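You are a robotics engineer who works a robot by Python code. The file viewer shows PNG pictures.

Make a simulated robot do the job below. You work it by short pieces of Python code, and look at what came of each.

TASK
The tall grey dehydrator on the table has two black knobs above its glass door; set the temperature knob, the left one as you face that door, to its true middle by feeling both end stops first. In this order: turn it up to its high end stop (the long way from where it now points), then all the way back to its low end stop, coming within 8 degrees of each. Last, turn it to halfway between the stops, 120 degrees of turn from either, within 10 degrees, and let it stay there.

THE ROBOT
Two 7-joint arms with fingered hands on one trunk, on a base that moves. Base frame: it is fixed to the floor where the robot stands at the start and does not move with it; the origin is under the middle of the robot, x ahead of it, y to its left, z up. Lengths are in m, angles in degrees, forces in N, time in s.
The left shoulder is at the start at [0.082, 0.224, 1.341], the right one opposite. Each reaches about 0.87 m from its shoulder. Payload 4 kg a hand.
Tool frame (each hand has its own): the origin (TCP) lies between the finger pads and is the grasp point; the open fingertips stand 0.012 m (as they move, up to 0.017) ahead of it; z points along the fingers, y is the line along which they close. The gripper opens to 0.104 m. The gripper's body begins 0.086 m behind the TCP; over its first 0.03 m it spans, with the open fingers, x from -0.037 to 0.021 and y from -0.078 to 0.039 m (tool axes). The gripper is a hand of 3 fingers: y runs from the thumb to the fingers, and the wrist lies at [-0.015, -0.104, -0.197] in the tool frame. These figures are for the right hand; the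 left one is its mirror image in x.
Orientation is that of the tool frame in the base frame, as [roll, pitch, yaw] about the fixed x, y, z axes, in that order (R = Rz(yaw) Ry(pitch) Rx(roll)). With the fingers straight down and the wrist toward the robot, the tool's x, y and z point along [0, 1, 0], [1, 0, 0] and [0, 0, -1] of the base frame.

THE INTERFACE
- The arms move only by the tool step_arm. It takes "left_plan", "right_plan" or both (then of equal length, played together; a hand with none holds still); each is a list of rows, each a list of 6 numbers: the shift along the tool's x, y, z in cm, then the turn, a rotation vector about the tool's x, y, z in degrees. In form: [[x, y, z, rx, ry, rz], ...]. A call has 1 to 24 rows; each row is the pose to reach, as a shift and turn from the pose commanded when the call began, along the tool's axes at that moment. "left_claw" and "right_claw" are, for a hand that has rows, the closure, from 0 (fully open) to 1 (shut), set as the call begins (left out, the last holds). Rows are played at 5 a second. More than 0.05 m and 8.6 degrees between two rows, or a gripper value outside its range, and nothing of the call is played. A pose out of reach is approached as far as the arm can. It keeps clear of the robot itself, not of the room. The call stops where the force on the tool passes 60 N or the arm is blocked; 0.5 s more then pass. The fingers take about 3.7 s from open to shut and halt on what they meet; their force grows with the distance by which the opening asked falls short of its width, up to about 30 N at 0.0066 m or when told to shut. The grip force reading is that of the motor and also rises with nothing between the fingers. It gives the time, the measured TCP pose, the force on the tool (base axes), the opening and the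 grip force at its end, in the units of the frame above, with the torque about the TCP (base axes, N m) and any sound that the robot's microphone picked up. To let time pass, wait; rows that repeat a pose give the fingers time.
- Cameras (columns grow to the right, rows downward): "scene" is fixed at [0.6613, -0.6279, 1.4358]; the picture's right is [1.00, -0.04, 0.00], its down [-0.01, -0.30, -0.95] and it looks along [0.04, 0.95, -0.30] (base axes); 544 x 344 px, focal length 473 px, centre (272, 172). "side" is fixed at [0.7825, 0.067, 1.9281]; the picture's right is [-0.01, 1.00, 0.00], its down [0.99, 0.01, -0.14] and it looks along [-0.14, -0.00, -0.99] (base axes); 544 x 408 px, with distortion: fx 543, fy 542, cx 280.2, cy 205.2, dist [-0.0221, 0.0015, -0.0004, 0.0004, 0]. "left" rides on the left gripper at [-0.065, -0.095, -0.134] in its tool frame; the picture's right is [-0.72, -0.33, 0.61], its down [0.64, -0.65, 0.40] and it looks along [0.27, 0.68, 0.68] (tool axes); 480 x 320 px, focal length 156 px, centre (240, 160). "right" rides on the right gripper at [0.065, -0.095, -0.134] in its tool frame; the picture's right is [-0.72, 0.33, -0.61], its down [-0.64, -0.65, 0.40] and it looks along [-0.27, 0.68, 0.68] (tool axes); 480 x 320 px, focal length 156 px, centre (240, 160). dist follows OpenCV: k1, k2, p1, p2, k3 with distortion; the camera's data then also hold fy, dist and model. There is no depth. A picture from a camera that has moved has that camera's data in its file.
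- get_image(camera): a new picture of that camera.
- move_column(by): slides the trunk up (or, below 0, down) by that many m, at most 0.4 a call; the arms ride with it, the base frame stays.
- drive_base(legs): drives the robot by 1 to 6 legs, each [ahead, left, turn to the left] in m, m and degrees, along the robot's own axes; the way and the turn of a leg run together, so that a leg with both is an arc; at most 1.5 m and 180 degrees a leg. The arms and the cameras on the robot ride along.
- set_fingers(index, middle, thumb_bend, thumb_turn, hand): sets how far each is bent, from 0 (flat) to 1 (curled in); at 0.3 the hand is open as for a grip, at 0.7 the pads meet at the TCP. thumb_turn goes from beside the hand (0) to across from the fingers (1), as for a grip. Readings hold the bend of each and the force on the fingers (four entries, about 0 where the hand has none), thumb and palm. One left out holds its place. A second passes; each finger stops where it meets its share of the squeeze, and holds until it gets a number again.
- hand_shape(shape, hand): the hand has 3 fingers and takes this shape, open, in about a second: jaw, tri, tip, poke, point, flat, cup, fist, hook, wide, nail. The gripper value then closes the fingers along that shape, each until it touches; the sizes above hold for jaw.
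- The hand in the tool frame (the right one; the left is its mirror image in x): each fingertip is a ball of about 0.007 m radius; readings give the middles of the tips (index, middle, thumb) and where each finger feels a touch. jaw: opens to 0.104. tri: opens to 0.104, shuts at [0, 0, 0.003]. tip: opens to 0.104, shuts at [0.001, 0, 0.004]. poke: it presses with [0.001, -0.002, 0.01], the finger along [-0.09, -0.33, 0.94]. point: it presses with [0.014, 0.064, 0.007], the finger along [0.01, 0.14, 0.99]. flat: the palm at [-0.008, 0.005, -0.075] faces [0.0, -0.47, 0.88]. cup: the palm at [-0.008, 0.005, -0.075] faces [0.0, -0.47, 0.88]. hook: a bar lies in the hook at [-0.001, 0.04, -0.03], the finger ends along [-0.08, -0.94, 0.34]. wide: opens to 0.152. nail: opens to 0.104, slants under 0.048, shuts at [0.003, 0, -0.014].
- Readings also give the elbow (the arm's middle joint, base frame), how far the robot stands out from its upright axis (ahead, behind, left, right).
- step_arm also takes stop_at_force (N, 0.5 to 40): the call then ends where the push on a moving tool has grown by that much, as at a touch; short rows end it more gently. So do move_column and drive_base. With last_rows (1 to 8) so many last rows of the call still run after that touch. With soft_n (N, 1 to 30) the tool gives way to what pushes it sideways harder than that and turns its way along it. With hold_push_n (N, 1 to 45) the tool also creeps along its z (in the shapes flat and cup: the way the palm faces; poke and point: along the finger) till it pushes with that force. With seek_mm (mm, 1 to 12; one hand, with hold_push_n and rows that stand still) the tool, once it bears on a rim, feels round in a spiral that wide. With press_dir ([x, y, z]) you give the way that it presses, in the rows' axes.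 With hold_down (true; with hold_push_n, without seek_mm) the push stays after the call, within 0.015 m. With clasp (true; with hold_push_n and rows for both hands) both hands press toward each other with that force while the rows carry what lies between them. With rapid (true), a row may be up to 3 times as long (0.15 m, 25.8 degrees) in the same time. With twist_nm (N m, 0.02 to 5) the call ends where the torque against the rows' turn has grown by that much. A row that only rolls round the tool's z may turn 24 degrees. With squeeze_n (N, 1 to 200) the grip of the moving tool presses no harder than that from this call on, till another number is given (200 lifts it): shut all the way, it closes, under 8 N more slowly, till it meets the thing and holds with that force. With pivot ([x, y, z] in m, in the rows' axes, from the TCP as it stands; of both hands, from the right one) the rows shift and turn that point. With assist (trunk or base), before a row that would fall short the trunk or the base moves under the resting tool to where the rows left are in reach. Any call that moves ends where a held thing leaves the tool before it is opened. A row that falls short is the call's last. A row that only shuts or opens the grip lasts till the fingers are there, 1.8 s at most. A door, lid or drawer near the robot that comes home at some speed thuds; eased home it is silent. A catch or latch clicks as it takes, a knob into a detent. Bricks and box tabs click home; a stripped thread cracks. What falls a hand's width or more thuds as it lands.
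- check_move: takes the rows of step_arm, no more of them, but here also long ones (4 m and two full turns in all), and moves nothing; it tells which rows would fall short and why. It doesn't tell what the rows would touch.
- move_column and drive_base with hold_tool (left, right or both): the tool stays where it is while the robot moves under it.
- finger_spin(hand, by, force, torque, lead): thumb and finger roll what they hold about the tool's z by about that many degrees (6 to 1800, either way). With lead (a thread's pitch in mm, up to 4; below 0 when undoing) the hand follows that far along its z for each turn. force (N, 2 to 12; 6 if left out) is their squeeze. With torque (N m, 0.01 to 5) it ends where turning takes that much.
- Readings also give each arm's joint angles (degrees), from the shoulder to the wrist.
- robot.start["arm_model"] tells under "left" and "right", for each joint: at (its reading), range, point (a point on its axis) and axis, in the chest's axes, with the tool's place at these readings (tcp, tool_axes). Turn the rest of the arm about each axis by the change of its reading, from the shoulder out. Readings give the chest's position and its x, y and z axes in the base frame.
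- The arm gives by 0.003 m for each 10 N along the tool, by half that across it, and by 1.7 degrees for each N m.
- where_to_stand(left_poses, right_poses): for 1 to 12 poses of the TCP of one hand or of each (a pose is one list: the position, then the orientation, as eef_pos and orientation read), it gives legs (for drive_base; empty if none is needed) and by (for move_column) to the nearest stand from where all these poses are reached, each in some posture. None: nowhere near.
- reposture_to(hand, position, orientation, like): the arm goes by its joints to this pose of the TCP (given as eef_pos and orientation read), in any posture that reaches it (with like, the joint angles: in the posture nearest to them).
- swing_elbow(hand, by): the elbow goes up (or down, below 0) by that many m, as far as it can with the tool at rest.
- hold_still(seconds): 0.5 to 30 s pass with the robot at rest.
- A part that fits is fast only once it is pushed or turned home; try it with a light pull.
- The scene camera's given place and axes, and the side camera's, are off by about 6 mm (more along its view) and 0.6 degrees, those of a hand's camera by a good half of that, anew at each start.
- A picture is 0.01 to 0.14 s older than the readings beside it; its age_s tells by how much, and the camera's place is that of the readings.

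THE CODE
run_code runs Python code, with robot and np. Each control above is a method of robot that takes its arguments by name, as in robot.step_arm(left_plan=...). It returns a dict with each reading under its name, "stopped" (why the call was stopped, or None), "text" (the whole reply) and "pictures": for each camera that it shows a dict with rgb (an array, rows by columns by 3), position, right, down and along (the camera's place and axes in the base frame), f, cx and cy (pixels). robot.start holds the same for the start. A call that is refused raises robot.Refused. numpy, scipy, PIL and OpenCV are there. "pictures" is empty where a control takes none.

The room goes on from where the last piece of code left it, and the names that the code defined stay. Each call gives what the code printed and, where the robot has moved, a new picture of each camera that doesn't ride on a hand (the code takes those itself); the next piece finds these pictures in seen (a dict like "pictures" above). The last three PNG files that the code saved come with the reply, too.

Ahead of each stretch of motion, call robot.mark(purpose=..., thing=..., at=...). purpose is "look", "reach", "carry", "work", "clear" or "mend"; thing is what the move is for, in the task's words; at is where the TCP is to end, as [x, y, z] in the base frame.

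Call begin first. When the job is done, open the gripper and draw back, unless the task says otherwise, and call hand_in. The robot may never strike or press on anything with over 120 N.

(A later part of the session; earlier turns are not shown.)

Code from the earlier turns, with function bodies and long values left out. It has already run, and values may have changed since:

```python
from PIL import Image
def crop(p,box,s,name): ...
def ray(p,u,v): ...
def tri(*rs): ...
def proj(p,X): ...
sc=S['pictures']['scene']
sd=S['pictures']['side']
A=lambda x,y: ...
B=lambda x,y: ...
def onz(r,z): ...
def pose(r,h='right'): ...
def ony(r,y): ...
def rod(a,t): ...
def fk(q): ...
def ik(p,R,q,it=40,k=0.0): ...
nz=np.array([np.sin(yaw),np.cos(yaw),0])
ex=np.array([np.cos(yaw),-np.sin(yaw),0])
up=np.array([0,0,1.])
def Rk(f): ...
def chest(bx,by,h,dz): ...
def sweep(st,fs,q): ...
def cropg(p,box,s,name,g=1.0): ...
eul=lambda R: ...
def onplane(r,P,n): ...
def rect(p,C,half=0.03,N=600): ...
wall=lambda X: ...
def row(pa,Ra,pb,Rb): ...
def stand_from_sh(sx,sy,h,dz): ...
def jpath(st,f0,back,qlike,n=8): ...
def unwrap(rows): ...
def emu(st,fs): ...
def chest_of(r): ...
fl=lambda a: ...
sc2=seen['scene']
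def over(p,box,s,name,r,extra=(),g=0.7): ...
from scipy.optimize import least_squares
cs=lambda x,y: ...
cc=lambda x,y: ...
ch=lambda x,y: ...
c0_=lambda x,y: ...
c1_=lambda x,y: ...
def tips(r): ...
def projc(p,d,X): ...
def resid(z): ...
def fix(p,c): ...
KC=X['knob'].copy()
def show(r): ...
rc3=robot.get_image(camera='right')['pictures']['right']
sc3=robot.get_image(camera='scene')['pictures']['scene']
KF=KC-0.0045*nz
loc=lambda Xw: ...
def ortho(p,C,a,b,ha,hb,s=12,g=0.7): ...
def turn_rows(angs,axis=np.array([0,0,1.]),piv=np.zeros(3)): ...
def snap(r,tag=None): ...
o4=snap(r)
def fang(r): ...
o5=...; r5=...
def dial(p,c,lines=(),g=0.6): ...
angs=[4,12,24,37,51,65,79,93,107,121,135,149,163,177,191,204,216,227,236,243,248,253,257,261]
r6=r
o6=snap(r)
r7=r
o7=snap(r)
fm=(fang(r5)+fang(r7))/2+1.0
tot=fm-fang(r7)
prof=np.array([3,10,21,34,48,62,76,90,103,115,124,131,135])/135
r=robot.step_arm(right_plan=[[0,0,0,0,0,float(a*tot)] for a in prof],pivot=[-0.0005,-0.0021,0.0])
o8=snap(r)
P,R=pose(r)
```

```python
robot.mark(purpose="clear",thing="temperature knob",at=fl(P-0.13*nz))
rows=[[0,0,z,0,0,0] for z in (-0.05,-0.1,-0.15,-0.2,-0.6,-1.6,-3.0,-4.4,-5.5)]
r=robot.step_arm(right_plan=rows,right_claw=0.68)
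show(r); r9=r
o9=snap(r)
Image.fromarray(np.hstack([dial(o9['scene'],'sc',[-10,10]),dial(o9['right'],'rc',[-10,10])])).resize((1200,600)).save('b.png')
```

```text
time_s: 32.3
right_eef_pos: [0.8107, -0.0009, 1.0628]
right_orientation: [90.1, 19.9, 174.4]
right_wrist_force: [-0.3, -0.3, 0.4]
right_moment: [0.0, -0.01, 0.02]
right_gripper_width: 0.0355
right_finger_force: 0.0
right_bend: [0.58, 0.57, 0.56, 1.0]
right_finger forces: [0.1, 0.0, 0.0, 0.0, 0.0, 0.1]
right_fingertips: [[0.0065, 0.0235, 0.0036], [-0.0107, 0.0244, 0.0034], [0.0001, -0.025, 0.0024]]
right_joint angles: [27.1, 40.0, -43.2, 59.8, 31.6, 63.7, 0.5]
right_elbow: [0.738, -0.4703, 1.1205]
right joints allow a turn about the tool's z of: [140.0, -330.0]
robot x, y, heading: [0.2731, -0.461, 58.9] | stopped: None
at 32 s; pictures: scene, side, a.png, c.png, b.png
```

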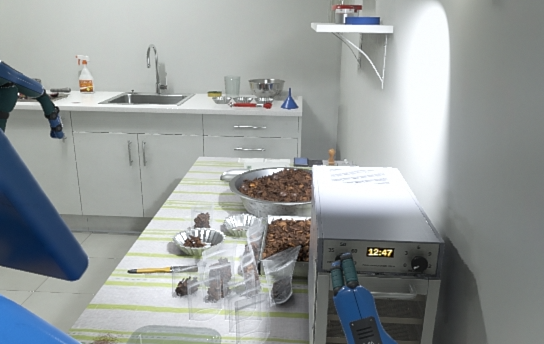

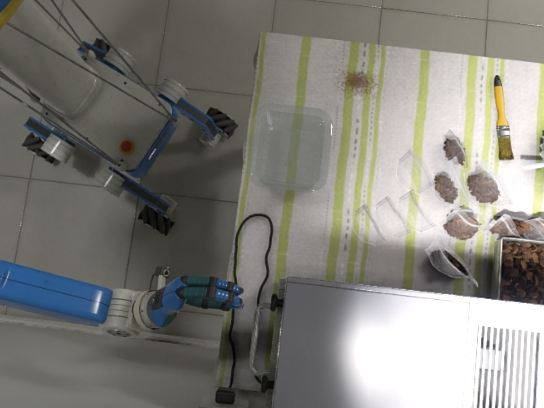

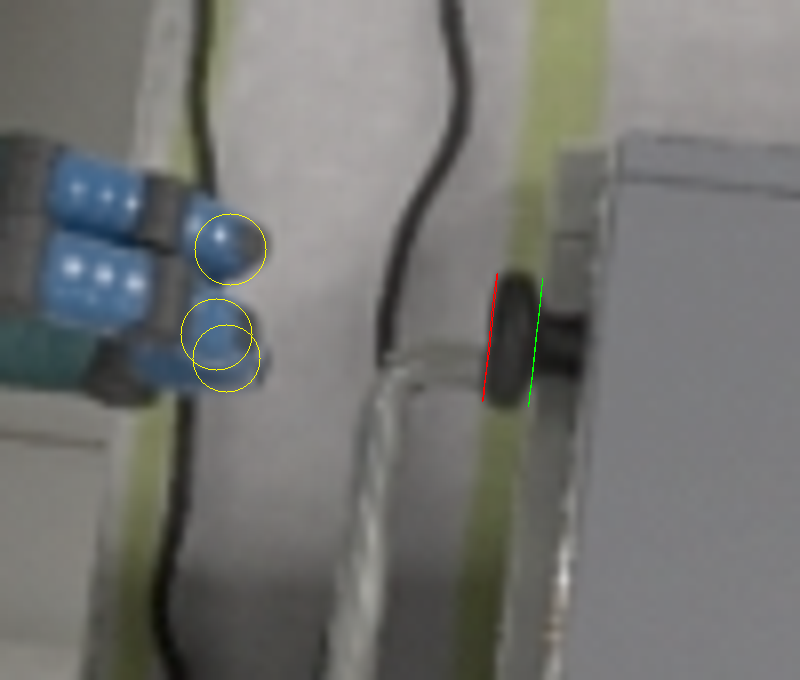

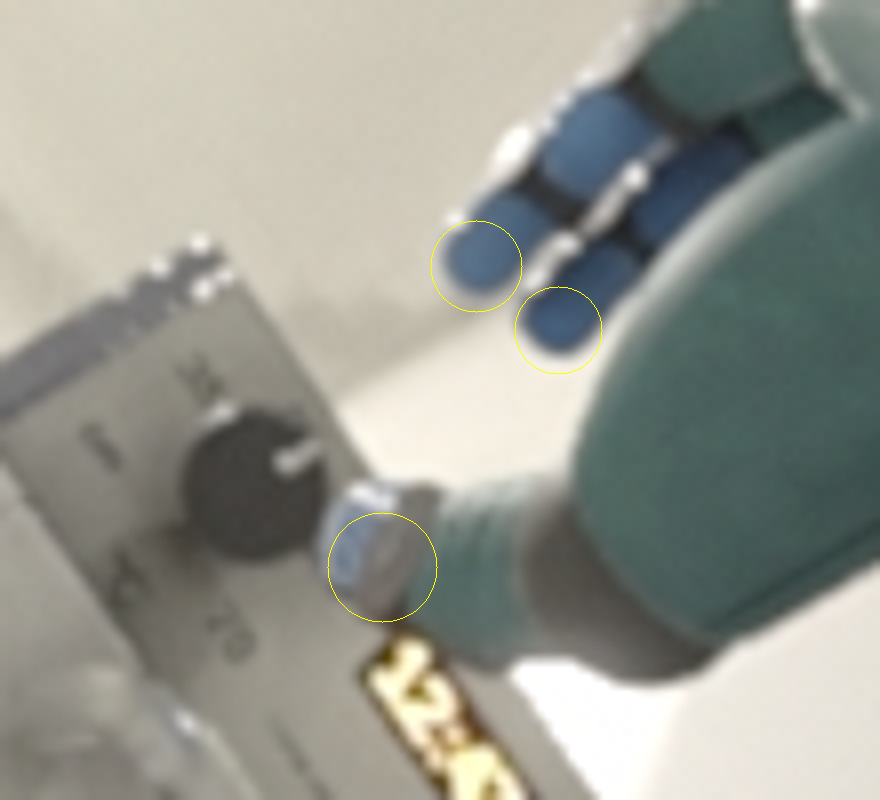

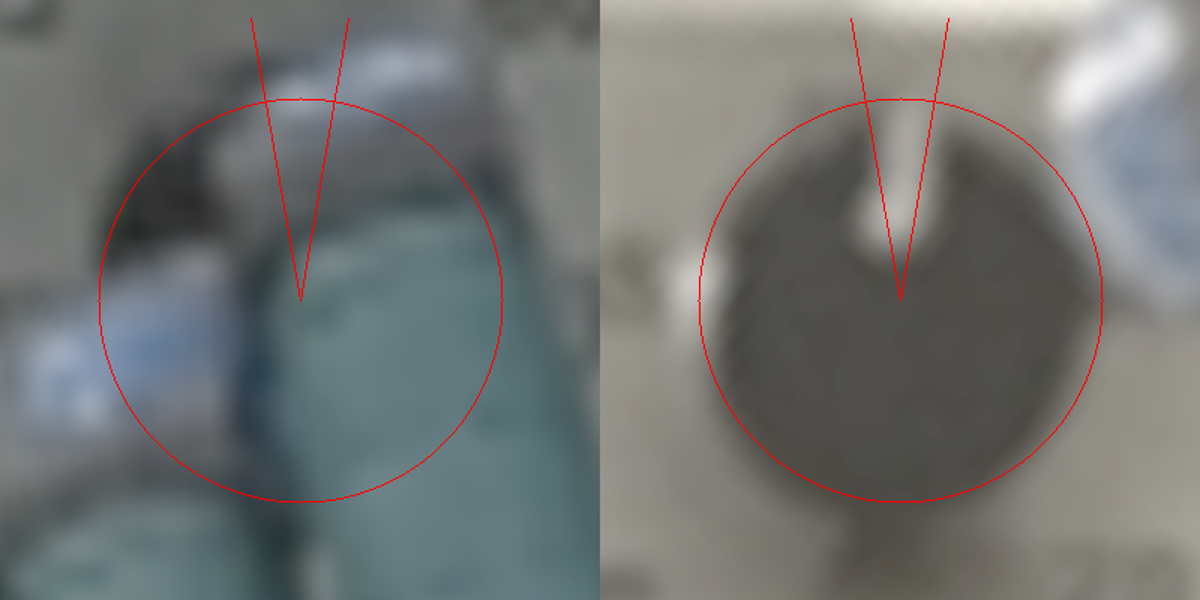

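```python
P,R=pose(r9); pe=P-0.10*nz-0.03*ex
robot.mark(purpose="clear",thing="temperature knob",at=fl(pe))
r=robot.step_arm(right_plan=[row(P,R,P+(pe-P)*s,R) for s in (0.08,0.2,0.34,0.48,0.62,0.75,0.86,0.95,1.0)],right_claw=0.0)
show(r); r10=r
o10={k:robot.get_image(camera=k)['pictures'][k] for k in ('scene','side')}
def pointer(p):
    im=rect(fix(p,'sc'),KF,half=0.02,N=400).astype(float).mean(2)
    yy,xx=np.mgrid[:400,:400]; m=(xx-196)**2+(yy-207)**2<122**2
    w=np.clip(im-0.5*im[m].max(),0,None)*m
    cx,cy=(w*xx).sum()/w.sum(),(w*yy).sum()/w.sum()
    C=np.cov(np.array([xx.ravel(),yy.ravel()]),aweights=w.ravel()); v=np.linalg.eigh(C)[1][:,1]
    if v@[cx-196,cy-207]<0:v=-v
    return round(cx,1),round(cy,1),round(np.degrees(np.arctan2(v[0],-v[1])),1),round(np.degrees(np.arctan2(cx-196,207-cy)),1)
for n,p in (('start',sc),('high',o5['scene']),('end',o10['scene'])): print(n,pointer(p))
Image.fromarray(np.hstack([dial(sc,'sc'),dial(o10['scene'],'sc',[-10,10])])).resize((1200,600)).save('a.png')
crop(o10['scene'],(300,220,460,320),7,'b.png')
```

```text
time_s: 34.4
right_eef_pos: [0.77, -0.0978, 1.0622]
right_orientation: [90.1, 19.9, 174.3]
right_wrist_force: [0.6, 0.0, 0.0]
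right_moment: [0.01, 0.01, 0.01]
right_gripper_width: 0.101
right_finger_force: 0.0
right_bend: [0.31, 0.3, 0.3, 0.97]
right_finger forces: [0.1, 0.0, 0.0, 0.1, 0.1, 0.0]
right_fingertips: [[0.006, 0.0585, 0.0023], [-0.0106, 0.0587, 0.004], [-0.0001, -0.0591, 0.0027]]
right_joint angles: [10.3, 50.0, -39.6, 82.9, 34.2, 61.8, -7.2]
right_elbow: [0.7359, -0.5742, 1.1251]
right joints allow a turn about the tool's z of: [140.0, -130.0]
robot x, y, heading: [0.2731, -0.461, 58.9] | stopped: None
start (np.float64(137.1), np.float64(185.1), np.float64(-69.2), np.float64(-69.6))
high (np.float64(206.9), np.float64(244.9), np.float64(91.5), np.float64(164.0))
end (np.float64(207.8), np.float64(142.8), np.float64(8.9), np.float64(10.5))
at 34 s; pictures: scene, side, a.png, b.png
```

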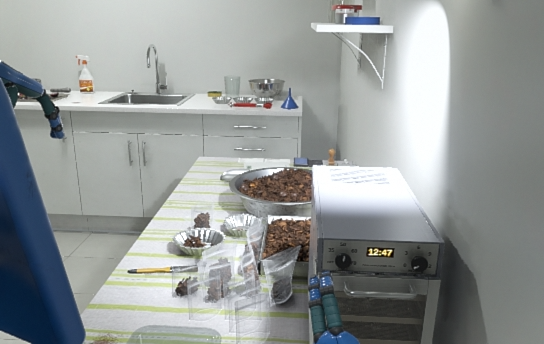

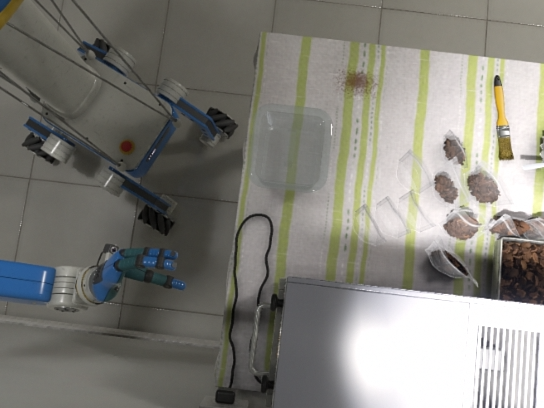

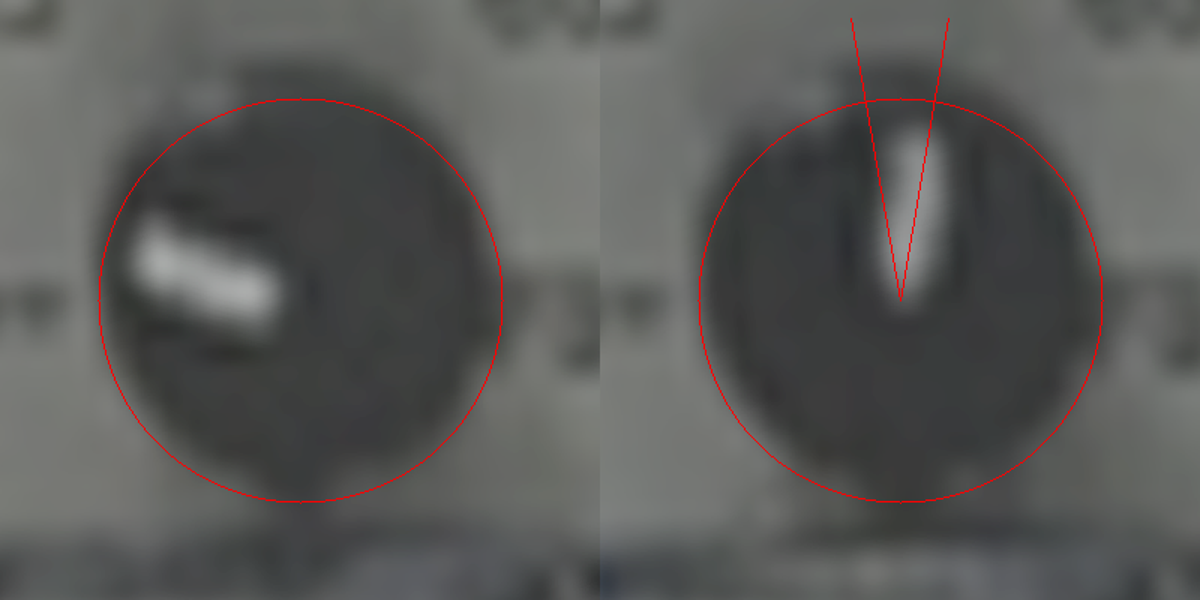

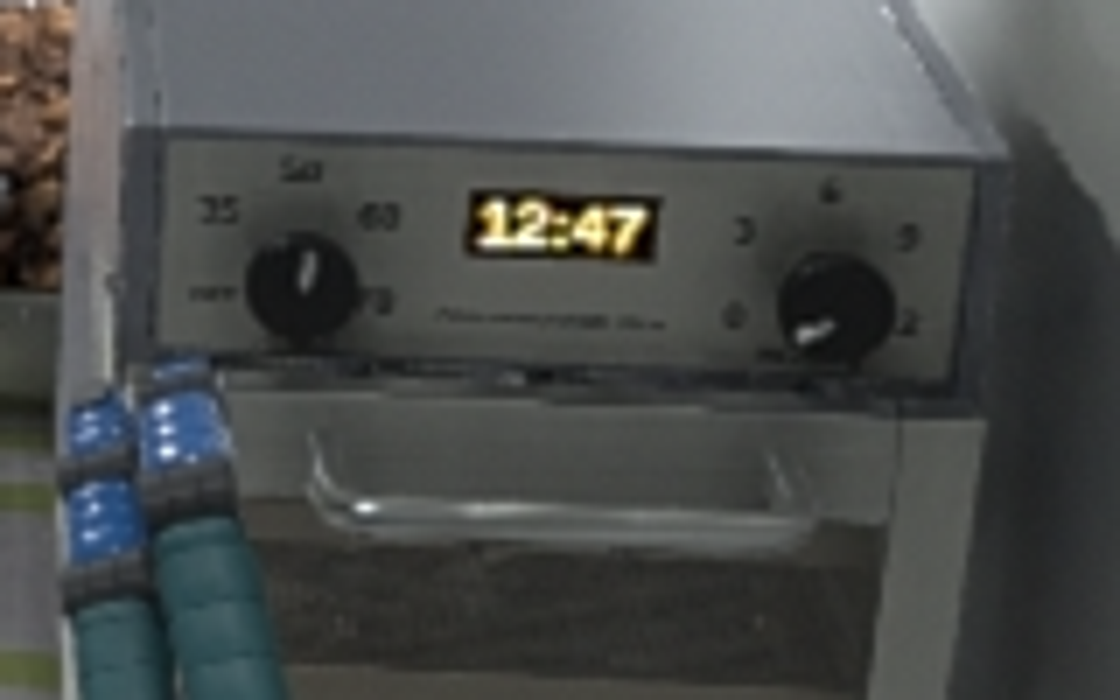

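```python
from scipy.ndimage import gaussian_filter
def fitbar(p,c,a0):
    q=fix(p,c); img=np.asarray(p['rgb']).astype(float).mean(2)
    u0,v0=proj(q,KF).astype(int); H=16;s=6
    uu,vv=np.meshgrid(u0-H+(np.arange(2*H*s)+.5)/s,v0-H+(np.arange(2*H*s)+.5)/s)
    d=((uu-q['cx'])/q['f'])[...,None]*q['right']+((vv-q['cy'])/q['f'])[...,None]*q['down']+q['along']
    Xp=q['position']+d*(((KF-q['position'])@nz)/(d@nz))[...,None]-KF
    x=1000*Xp@ex;y=1000*Xp@up
    dn=lambda a:a.reshape(2*H,s,2*H,s).mean((1,3)); I=img[v0-H:v0+H,u0-H:u0+H]
    def co(z): t=np.radians(z[2]); return (x-z[0])*np.sin(t)+(y-z[1])*np.cos(t),(x-z[0])*np.cos(t)-(y-z[1])*np.sin(t)
    z=np.array([6.5*np.sin(np.radians(a0)),6.5*np.cos(np.radians(a0))-0.7,a0,25,100,0.5,5.0])
    for it in range(3):
        l,w=co(z); m=(np.abs(dn(w))<2.8)&(dn(l)>-6.5)&(dn(l)<3.8)
        def f(z):
            l,w=co(z); b=1/(1+np.exp(np.clip((np.abs(w)-1.3)/0.12,-50,50)))/(1+np.exp(np.clip((np.abs(l)-5)/0.12,-50,50)))
            return np.r_[(z[3]+z[4]*dn(gaussian_filter(b,abs(z[5])*s))-I)[m],z[6]-5]
        z=least_squares(f,z,diff_step=1e-3).x
    return z[:6].round(1)
print('scene start',fitbar(sc,'sc',-70),fitbar(sc2,'sc',-70),fitbar(sc3,'sc',-70))
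print('scene high',fitbar(o5['scene'],'sc',122))
print('scene end',fitbar(o10['scene'],'sc',7),fitbar(seen['scene'],'sc',7))
print('hand start',fitbar(rc3,'rc',-70),fitbar(o4['right'],'rc',-70))
print('hand high',fitbar(o5['right'],'rc',122))
print('hand low',fitbar(o6['right'],'rc',-120),fitbar(o7['right'],'rc',-120))
print('hand mid',fitbar(o8['right'],'rc',3),'released',fitbar(o9['right'],'rc',6))
```

```text
scene start [ -6.6   1.6 -69.7  25.3 118.3   0.4] [ -6.7   1.7 -69.6  23.  111.5   0.4] [ -6.6   1.7 -70.1  18.9 100.4   0.4]
scene high [  6.   -4.3 117.9  15.9  68.2   0.3]
scene end [ 0.9  5.9  9.4 23.2 88.8  0.4] [ 0.9  6.   8.7 24.  87.5  0.4]
hand start [ -8.8   3.3 -69.6  25.3 152.6   0.9] [ -7.4   0.4 -70.6  20.2 120.6   0.9]
hand high [  8.7  -4.7 123.4  14.7  86.8   0.9]
hand low [  -6.9   -5.6 -117.9   15.9  101.8    0.9] [  -5.7   -5.5 -115.5   18.5  105.9    0.9]
hand mid [-0.7  8.1  5.  14.3 91.7  1. ] released [  0.2   8.4  10.1  29.6 155.1   0.9]
at 34 s; pictures: none, as the robot has not moved
```

```python
KC2=KC+0.0003*ex-0.0007*up
P,R=pose(r10); fa=fang(r10); F1=-80
pg=KC2-Rk(F1)@np.array([-0.0007,0,0.0036])
robot.mark(purpose="mend",thing="temperature knob, trim to the middle",at=fl(pg))
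dl=(pg-P)@nz; lat=(pg-P)-dl*nz
sm=lambda t:(lambda u:u*u*(3-2*u))(min(1,max(0,t)))
N=15
rows=[row(P,R,P+dl*nz*sm(i/N)+lat*sm(i/9),Rk(fa+(F1-fa)*sm(i/11))) for i in range(1,N+1)]
print(robot.check_move(right_plan=rows)['text'])
r=robot.step_arm(right_plan=rows,right_claw=0.62)
show(r); r11=r
P,R=pose(r); print('knob in tool',R.T@(KC2-P),'axis in tool',R.T@nz,fang(r))
o11=snap(r)
```

```text
every row is in reach
right fingertips at the last pose, as now bent (base frame): [[0.756, 0.062, 1.066], [0.758, 0.064, 1.083], [0.871, 0.051, 1.051]]
time_s: 38.0
right_eef_pos: [0.8123, 0.0562, 1.0613]
right_orientation: [88.2, 79.8, 172.9]
right_wrist_force: [0.0, -0.4, -0.5]
right_moment: [0.0, 0.02, -0.02]
right_gripper_width: 0.0384
right_finger_force: 0.0
right_bend: [0.55, 0.55, 0.55, 1.0]
right_finger forces: [0.1, 0.0, 0.1, 0.0, 0.0, 0.0]
right_fingertips: [[0.0053, 0.0256, 0.0042], [-0.0112, 0.0274, 0.0046], [-0.0006, -0.0269, 0.003]]
right_joint angles: [42.2, 44.4, -51.6, 52.3, 0.0, 57.4, -21.4]
right_elbow: [0.7706, -0.4205, 1.1829]
right joints allow a turn about the tool's z of: [160.0, -280.0]
robot x, y, heading: [0.2731, -0.461, 58.9] | stopped: None
knob in tool [-0.0005 -0.0019  0.0023] axis in tool [ 0.0046 -0.0056  1.    ] -79.80492246055015
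at 38 s; pictures: scene, side, a.png, b.png, c.png
```

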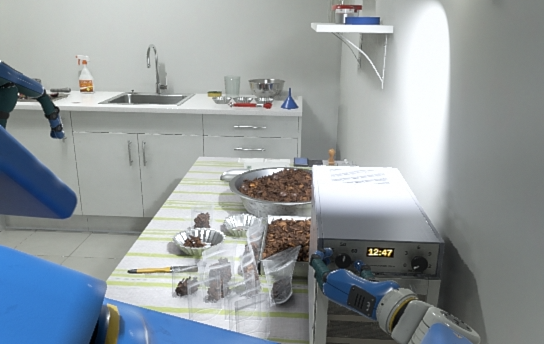

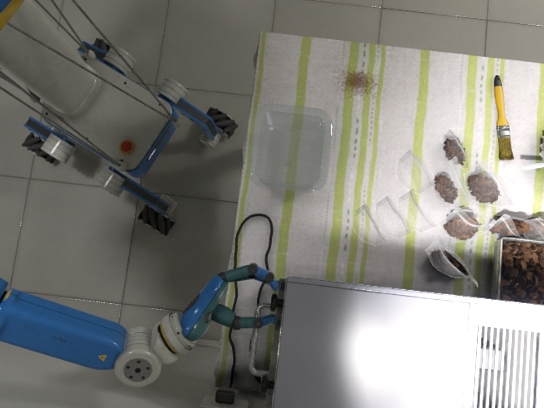

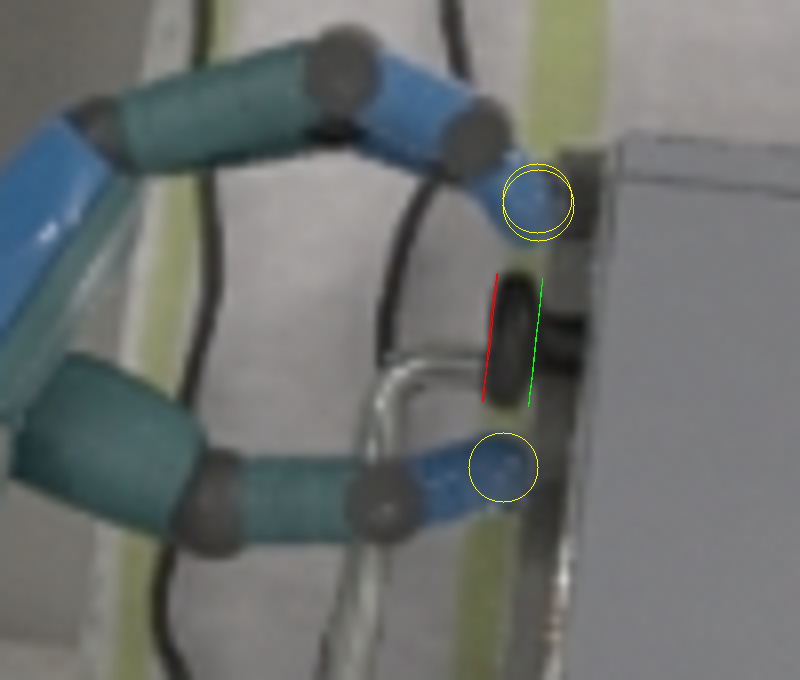

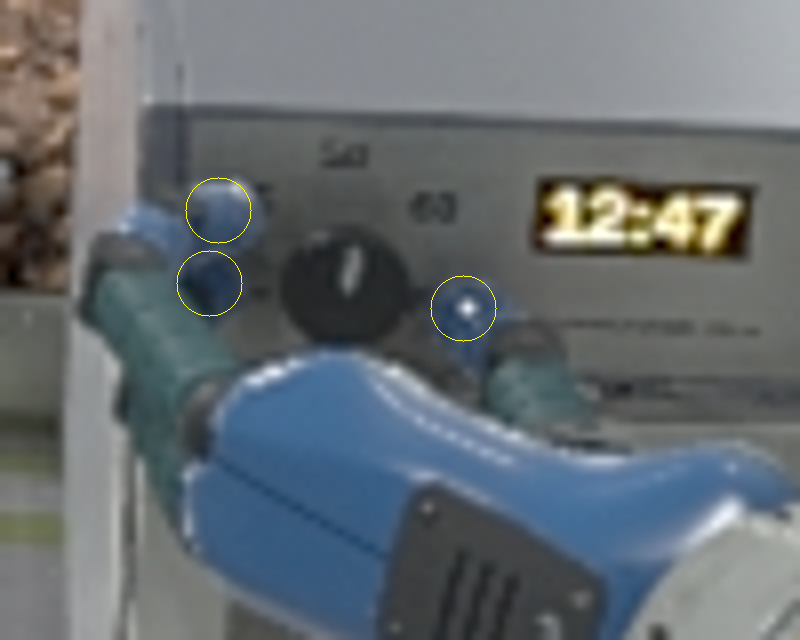

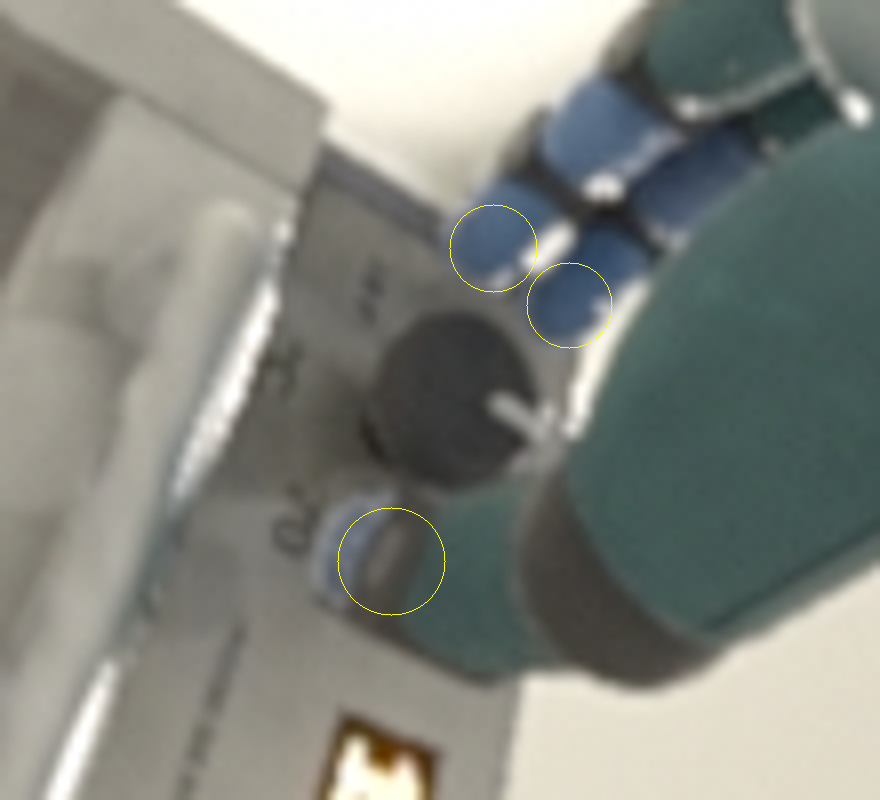

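```python
print('before',fitbar(o11['scene'],'sc',7),fitbar(o11['right'],'rc',7))
robot.mark(purpose="mend",thing="temperature knob, trim to the middle",at=fl(P))
r=robot.step_arm(right_plan=[[0,0,0,0,0,0]],right_claw=1.0,squeeze_n=11)
show(r)
z=fitbar(robot.get_image(camera='scene')['pictures']['scene'],'sc',7); print('gripped',z)
if r['right_finger_force']>6 and 3<z[2]<16:
    a=float(np.clip((z[2]+9)/2,7,12))
    r=robot.step_arm(right_plan=[[0,0,0,0,0,-a*s] for s in (0.3,0.7,1.0)],pivot=[-0.0005,-0.001,0])
    show(r)
r12=r; o12=snap(r)
print('after',fitbar(o12['scene'],'sc',0),fitbar(o12['right'],'rc',0),fang(r))
Image.fromarray(np.hstack([dial(o12['scene'],'sc',[-10,10]),dial(o12['right'],'rc',[-10,10])])).resize((1200,600)).save('a.png')
```

```text
before [ 0.9  6.   8.8 20.3 76.4  0.4] [  0.1   7.1   4.9  48.8 107.3   0.7]
time_s: 39.9
right_eef_pos: [0.8128, 0.0537, 1.0616]
right_orientation: [88.2, 79.8, 172.9]
right_wrist_force: [-1.5, -1.2, 0.9]
right_mean force: [-0.88, -0.45, 0.27]
right_moment: [0.0, -0.02, -0.01]
right_gripper_width: 0.019
right_finger_force: 7.5
right_bend: [0.63, 0.65, 0.61, 1.0]
right_finger forces: [5.7, 1.9, 0.0, 0.1, 6.2, 0.1]
right_fingertips: [[0.0056, 0.0166, 0.0034], [-0.0111, 0.0133, 0.0024], [-0.0001, -0.0209, 0.0023]]
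right_touch: [[0.0039, 0.0115, 0.0063], [-0.0083, 0.0099, 0.0064], [0.0, -0.015, 0.005]]
right_joint angles: [42.0, 44.6, -51.5, 52.7, 0.0, 57.2, -21.4]
right_elbow: [0.7695, -0.4214, 1.1823]
right joints allow a turn about the tool's z of: [160.0, -280.0]
robot x, y, heading: [0.2731, -0.461, 58.9] | stopped: None
gripped [ 0.9  6.   8.3 17.8 73.6  0.4]
time_s: 41.0
right_eef_pos: [0.8128, 0.0536, 1.0616]
right_orientation: [79.1, 88.5, 164.0]
right_wrist_force: [-1.1, -2.0, 0.0]
right_moment: [0.0, 0.0, 0.02]
right_gripper_width: 0.0186
right_finger_force: 7.5
right_bend: [0.63, 0.65, 0.61, 1.0]
right_finger forces: [6.0, 1.9, 0.0, 0.0, 6.3, 0.0]
right_fingertips: [[0.0078, 0.0166, 0.0041], [-0.0111, 0.0133, 0.0024], [-0.0001, -0.0209, 0.0023]]
right_touch: [[0.0054, 0.0122, 0.0065], [-0.0089, 0.0099, 0.0059], [0.0004, -0.0148, 0.0056]]
right_joint angles: [42.6, 47.0, -52.8, 56.3, -3.9, 53.3, -24.6]
right_elbow: [0.7794, -0.4272, 1.191]
right joints allow a turn about the tool's z of: [170.0, -270.0]
robot x, y, heading: [0.2731, -0.461, 58.9] | stopped: None
after [-0.2  6.3 -0.7 22.9 53.3 -0. ] [ -2.1   7.1  -1.6  44.  112.7   0.7] -88.52701106589701
at 41 s; pictures: scene, side, b.png, c.png, a.png
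```

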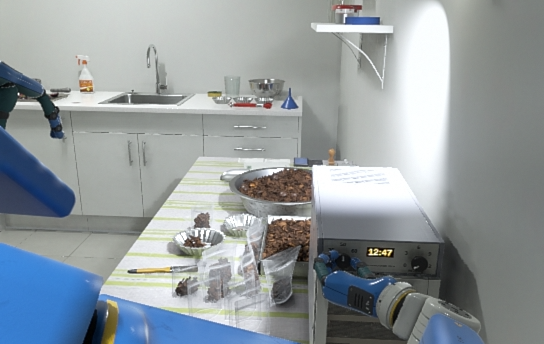

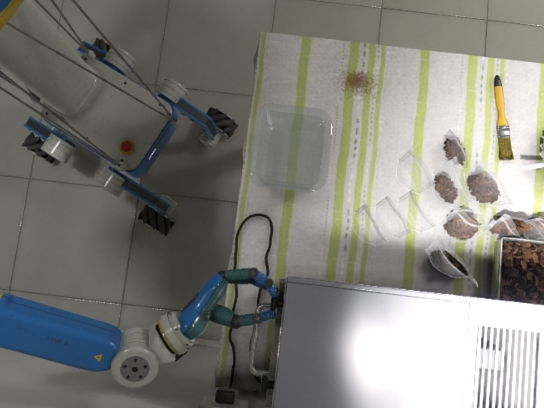

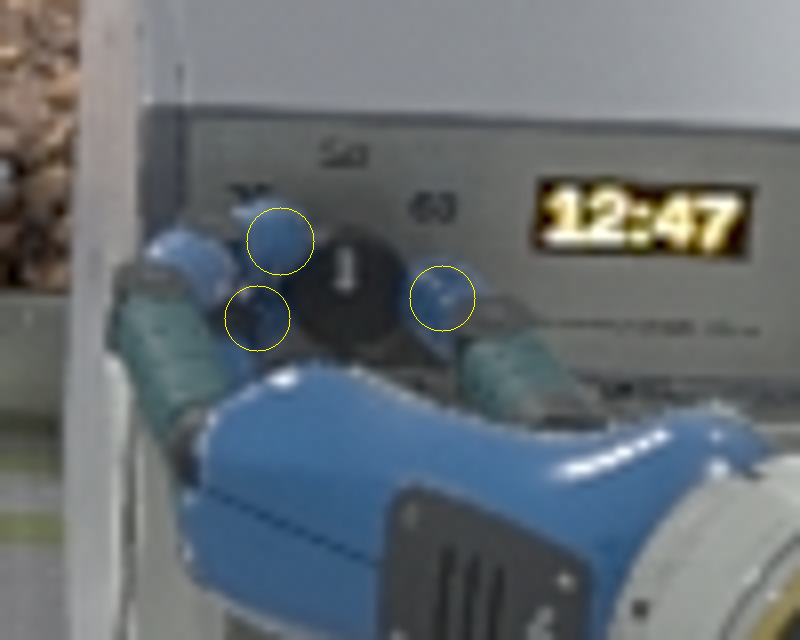

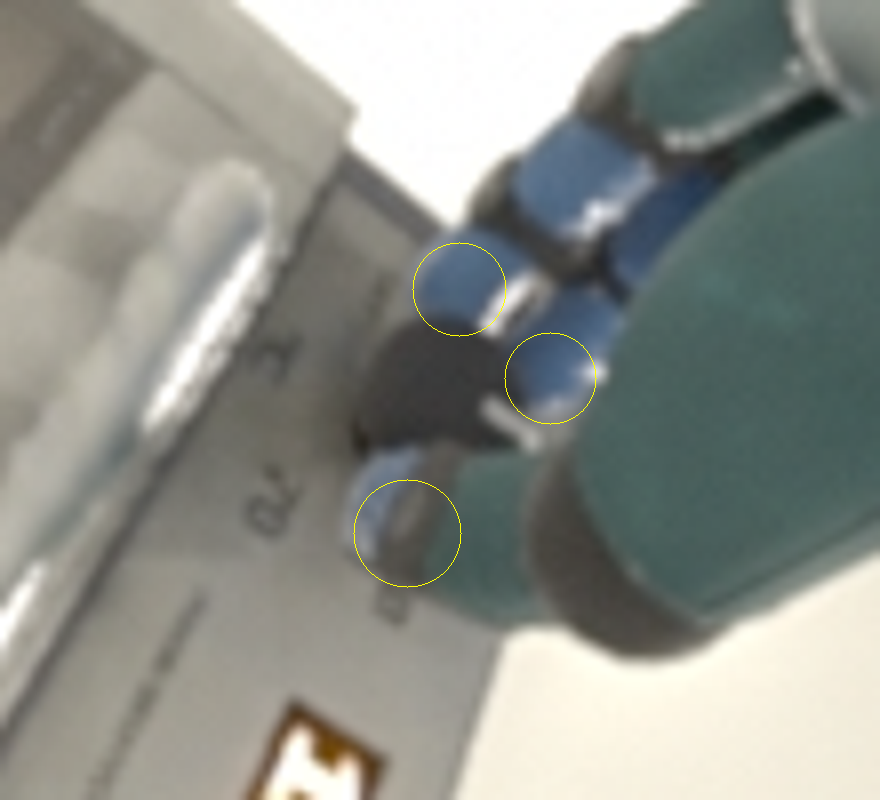

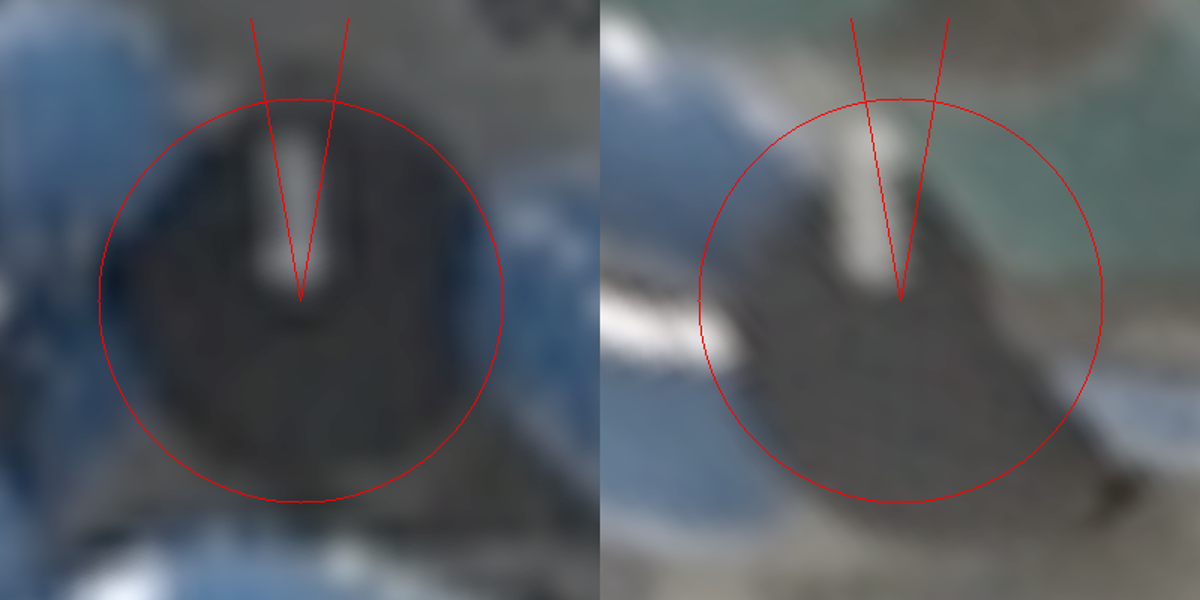

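```python
P,R=pose(r12); pe=P-0.13*nz-0.03*ex
robot.mark(purpose="clear",thing="temperature knob",at=fl(pe))
ss=[0.005,0.01,0.02,0.06,0.15,0.28,0.43,0.58,0.73,0.86,0.95,1.0]
r=robot.step_arm(right_plan=[row(P,R,P-0.13*s*nz-0.03*s*s*ex,R) for s in ss],right_claw=0.0)
show(r)
o13={k:robot.get_image(camera=k)['pictures'][k] for k in ('scene','side')}
print('end',fitbar(o13['scene'],'sc',0),pointer(o13['scene']))
Image.fromarray(np.hstack([dial(sc,'sc'),dial(o13['scene'],'sc',[-10,10])])).resize((1200,600)).save('a.png')
crop(o13['scene'],(300,220,460,320),7,'b.png')
Image.fromarray(np.abs(o13['side']['rgb'].astype(int)-sd['rgb'].astype(int)).clip(0,85).astype(np.uint8)*3).resize((1088,816)).save('c.png')
```

```text
time_s: 45.7
right_eef_pos: [0.7702, -0.073, 1.0615]
right_orientation: [84.3, 88.6, 168.9]
right_wrist_force: [-0.5, -0.6, 0.6]
right_moment: [-0.01, 0.03, -0.03]
right_gripper_width: 0.0966
right_finger_force: 0.0
right_bend: [0.31, 0.3, 0.34, 0.97]
right_finger forces: [0.1, 0.0, 0.1, 0.0, 0.0, 0.0]
right_fingertips: [[0.0053, 0.0588, 0.0026], [-0.0111, 0.0593, 0.0049], [-0.0002, -0.0591, 0.0019]]
right_joint angles: [21.4, 64.9, -45.6, 89.3, 2.5, 44.3, -32.7]
right_elbow: [0.7928, -0.569, 1.2066]
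right joints allow a turn about the tool's z of: [210.0, -240.0]
robot x, y, heading: [0.2731, -0.461, 58.9] | stopped: None
end [-0.2  6.3 -3.6 25.7 78.5  0.2] (np.float64(198.4), np.float64(145.8), np.float64(-4.0), np.float64(2.3))
at 47 s; pictures: scene, side, a.png, b.png, c.png
```

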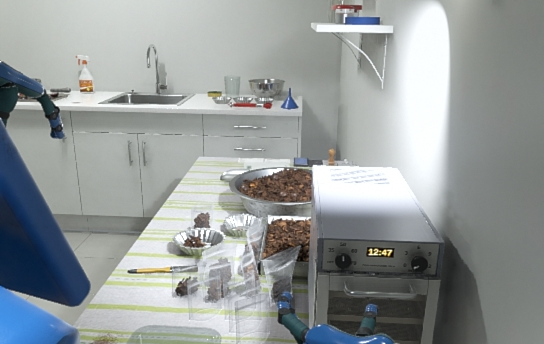

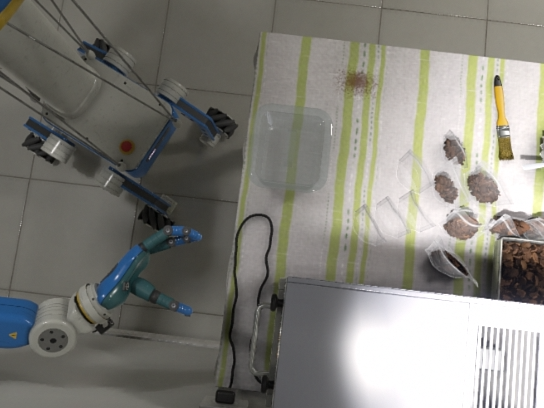

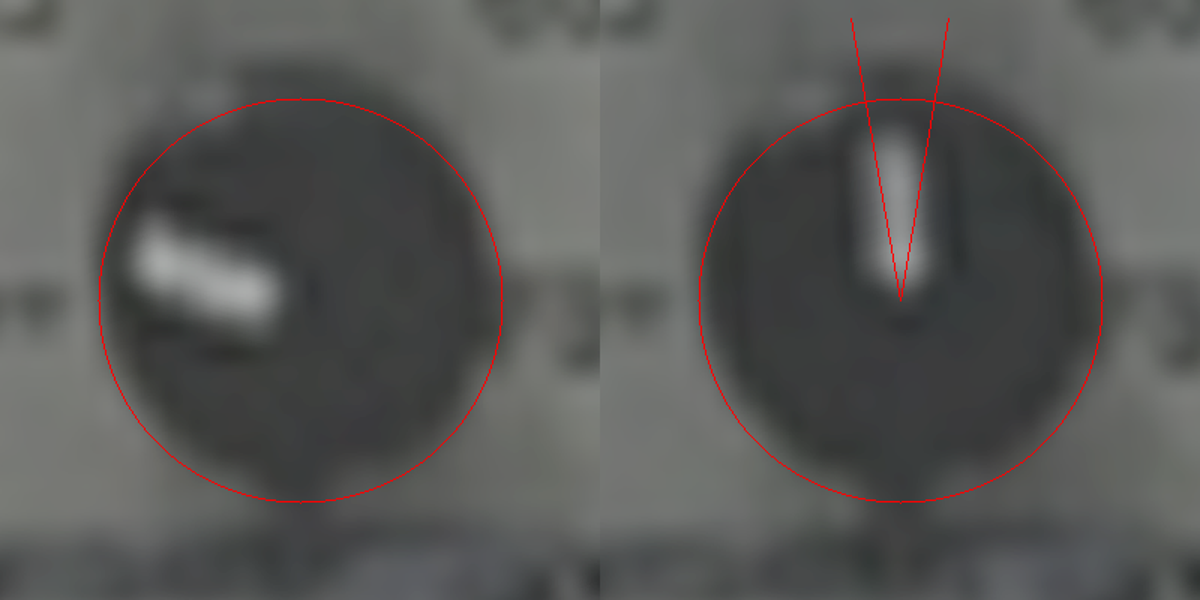

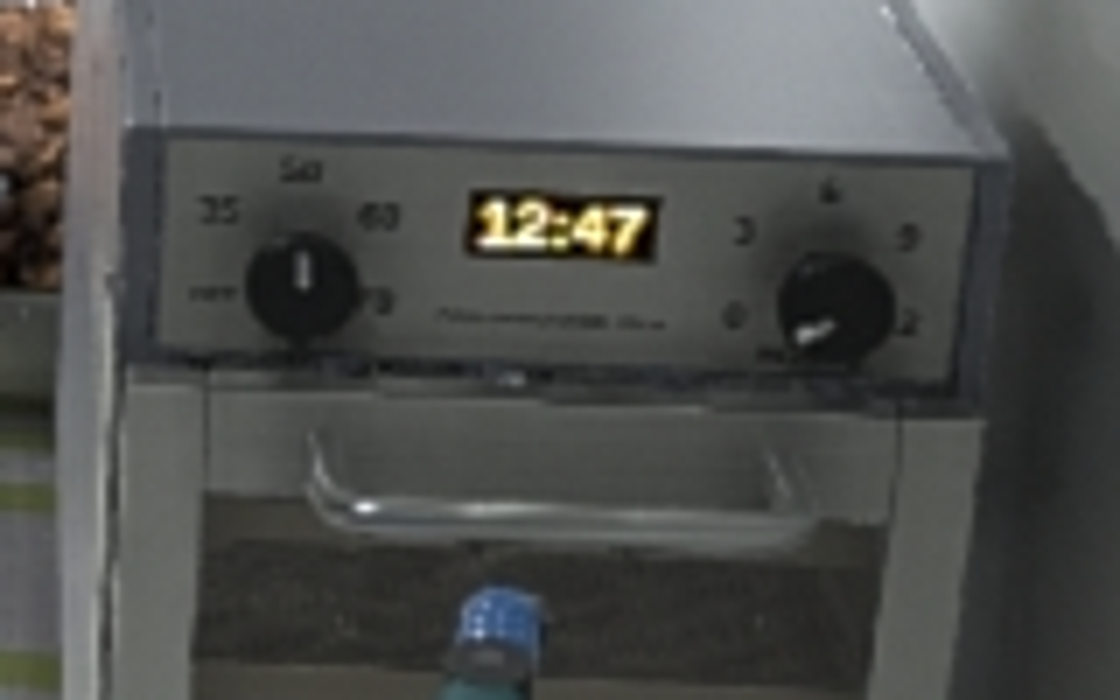

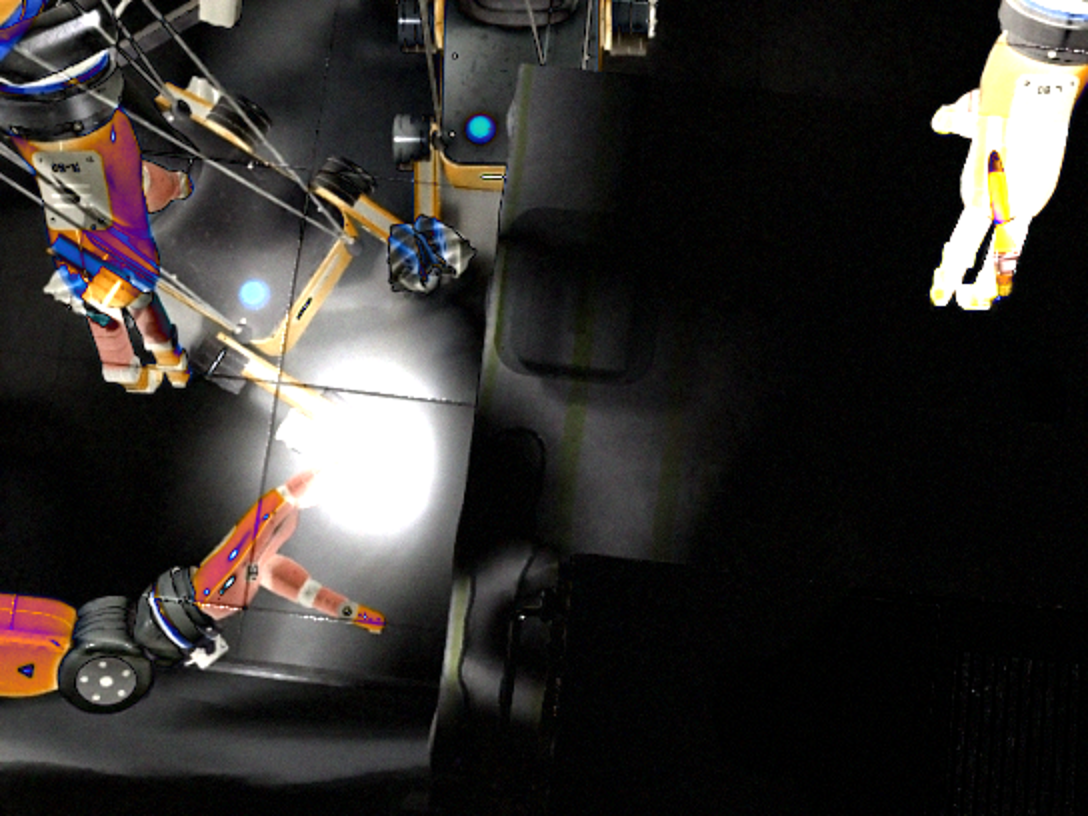

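Request:
hand_in()

```text
Handed in.
```

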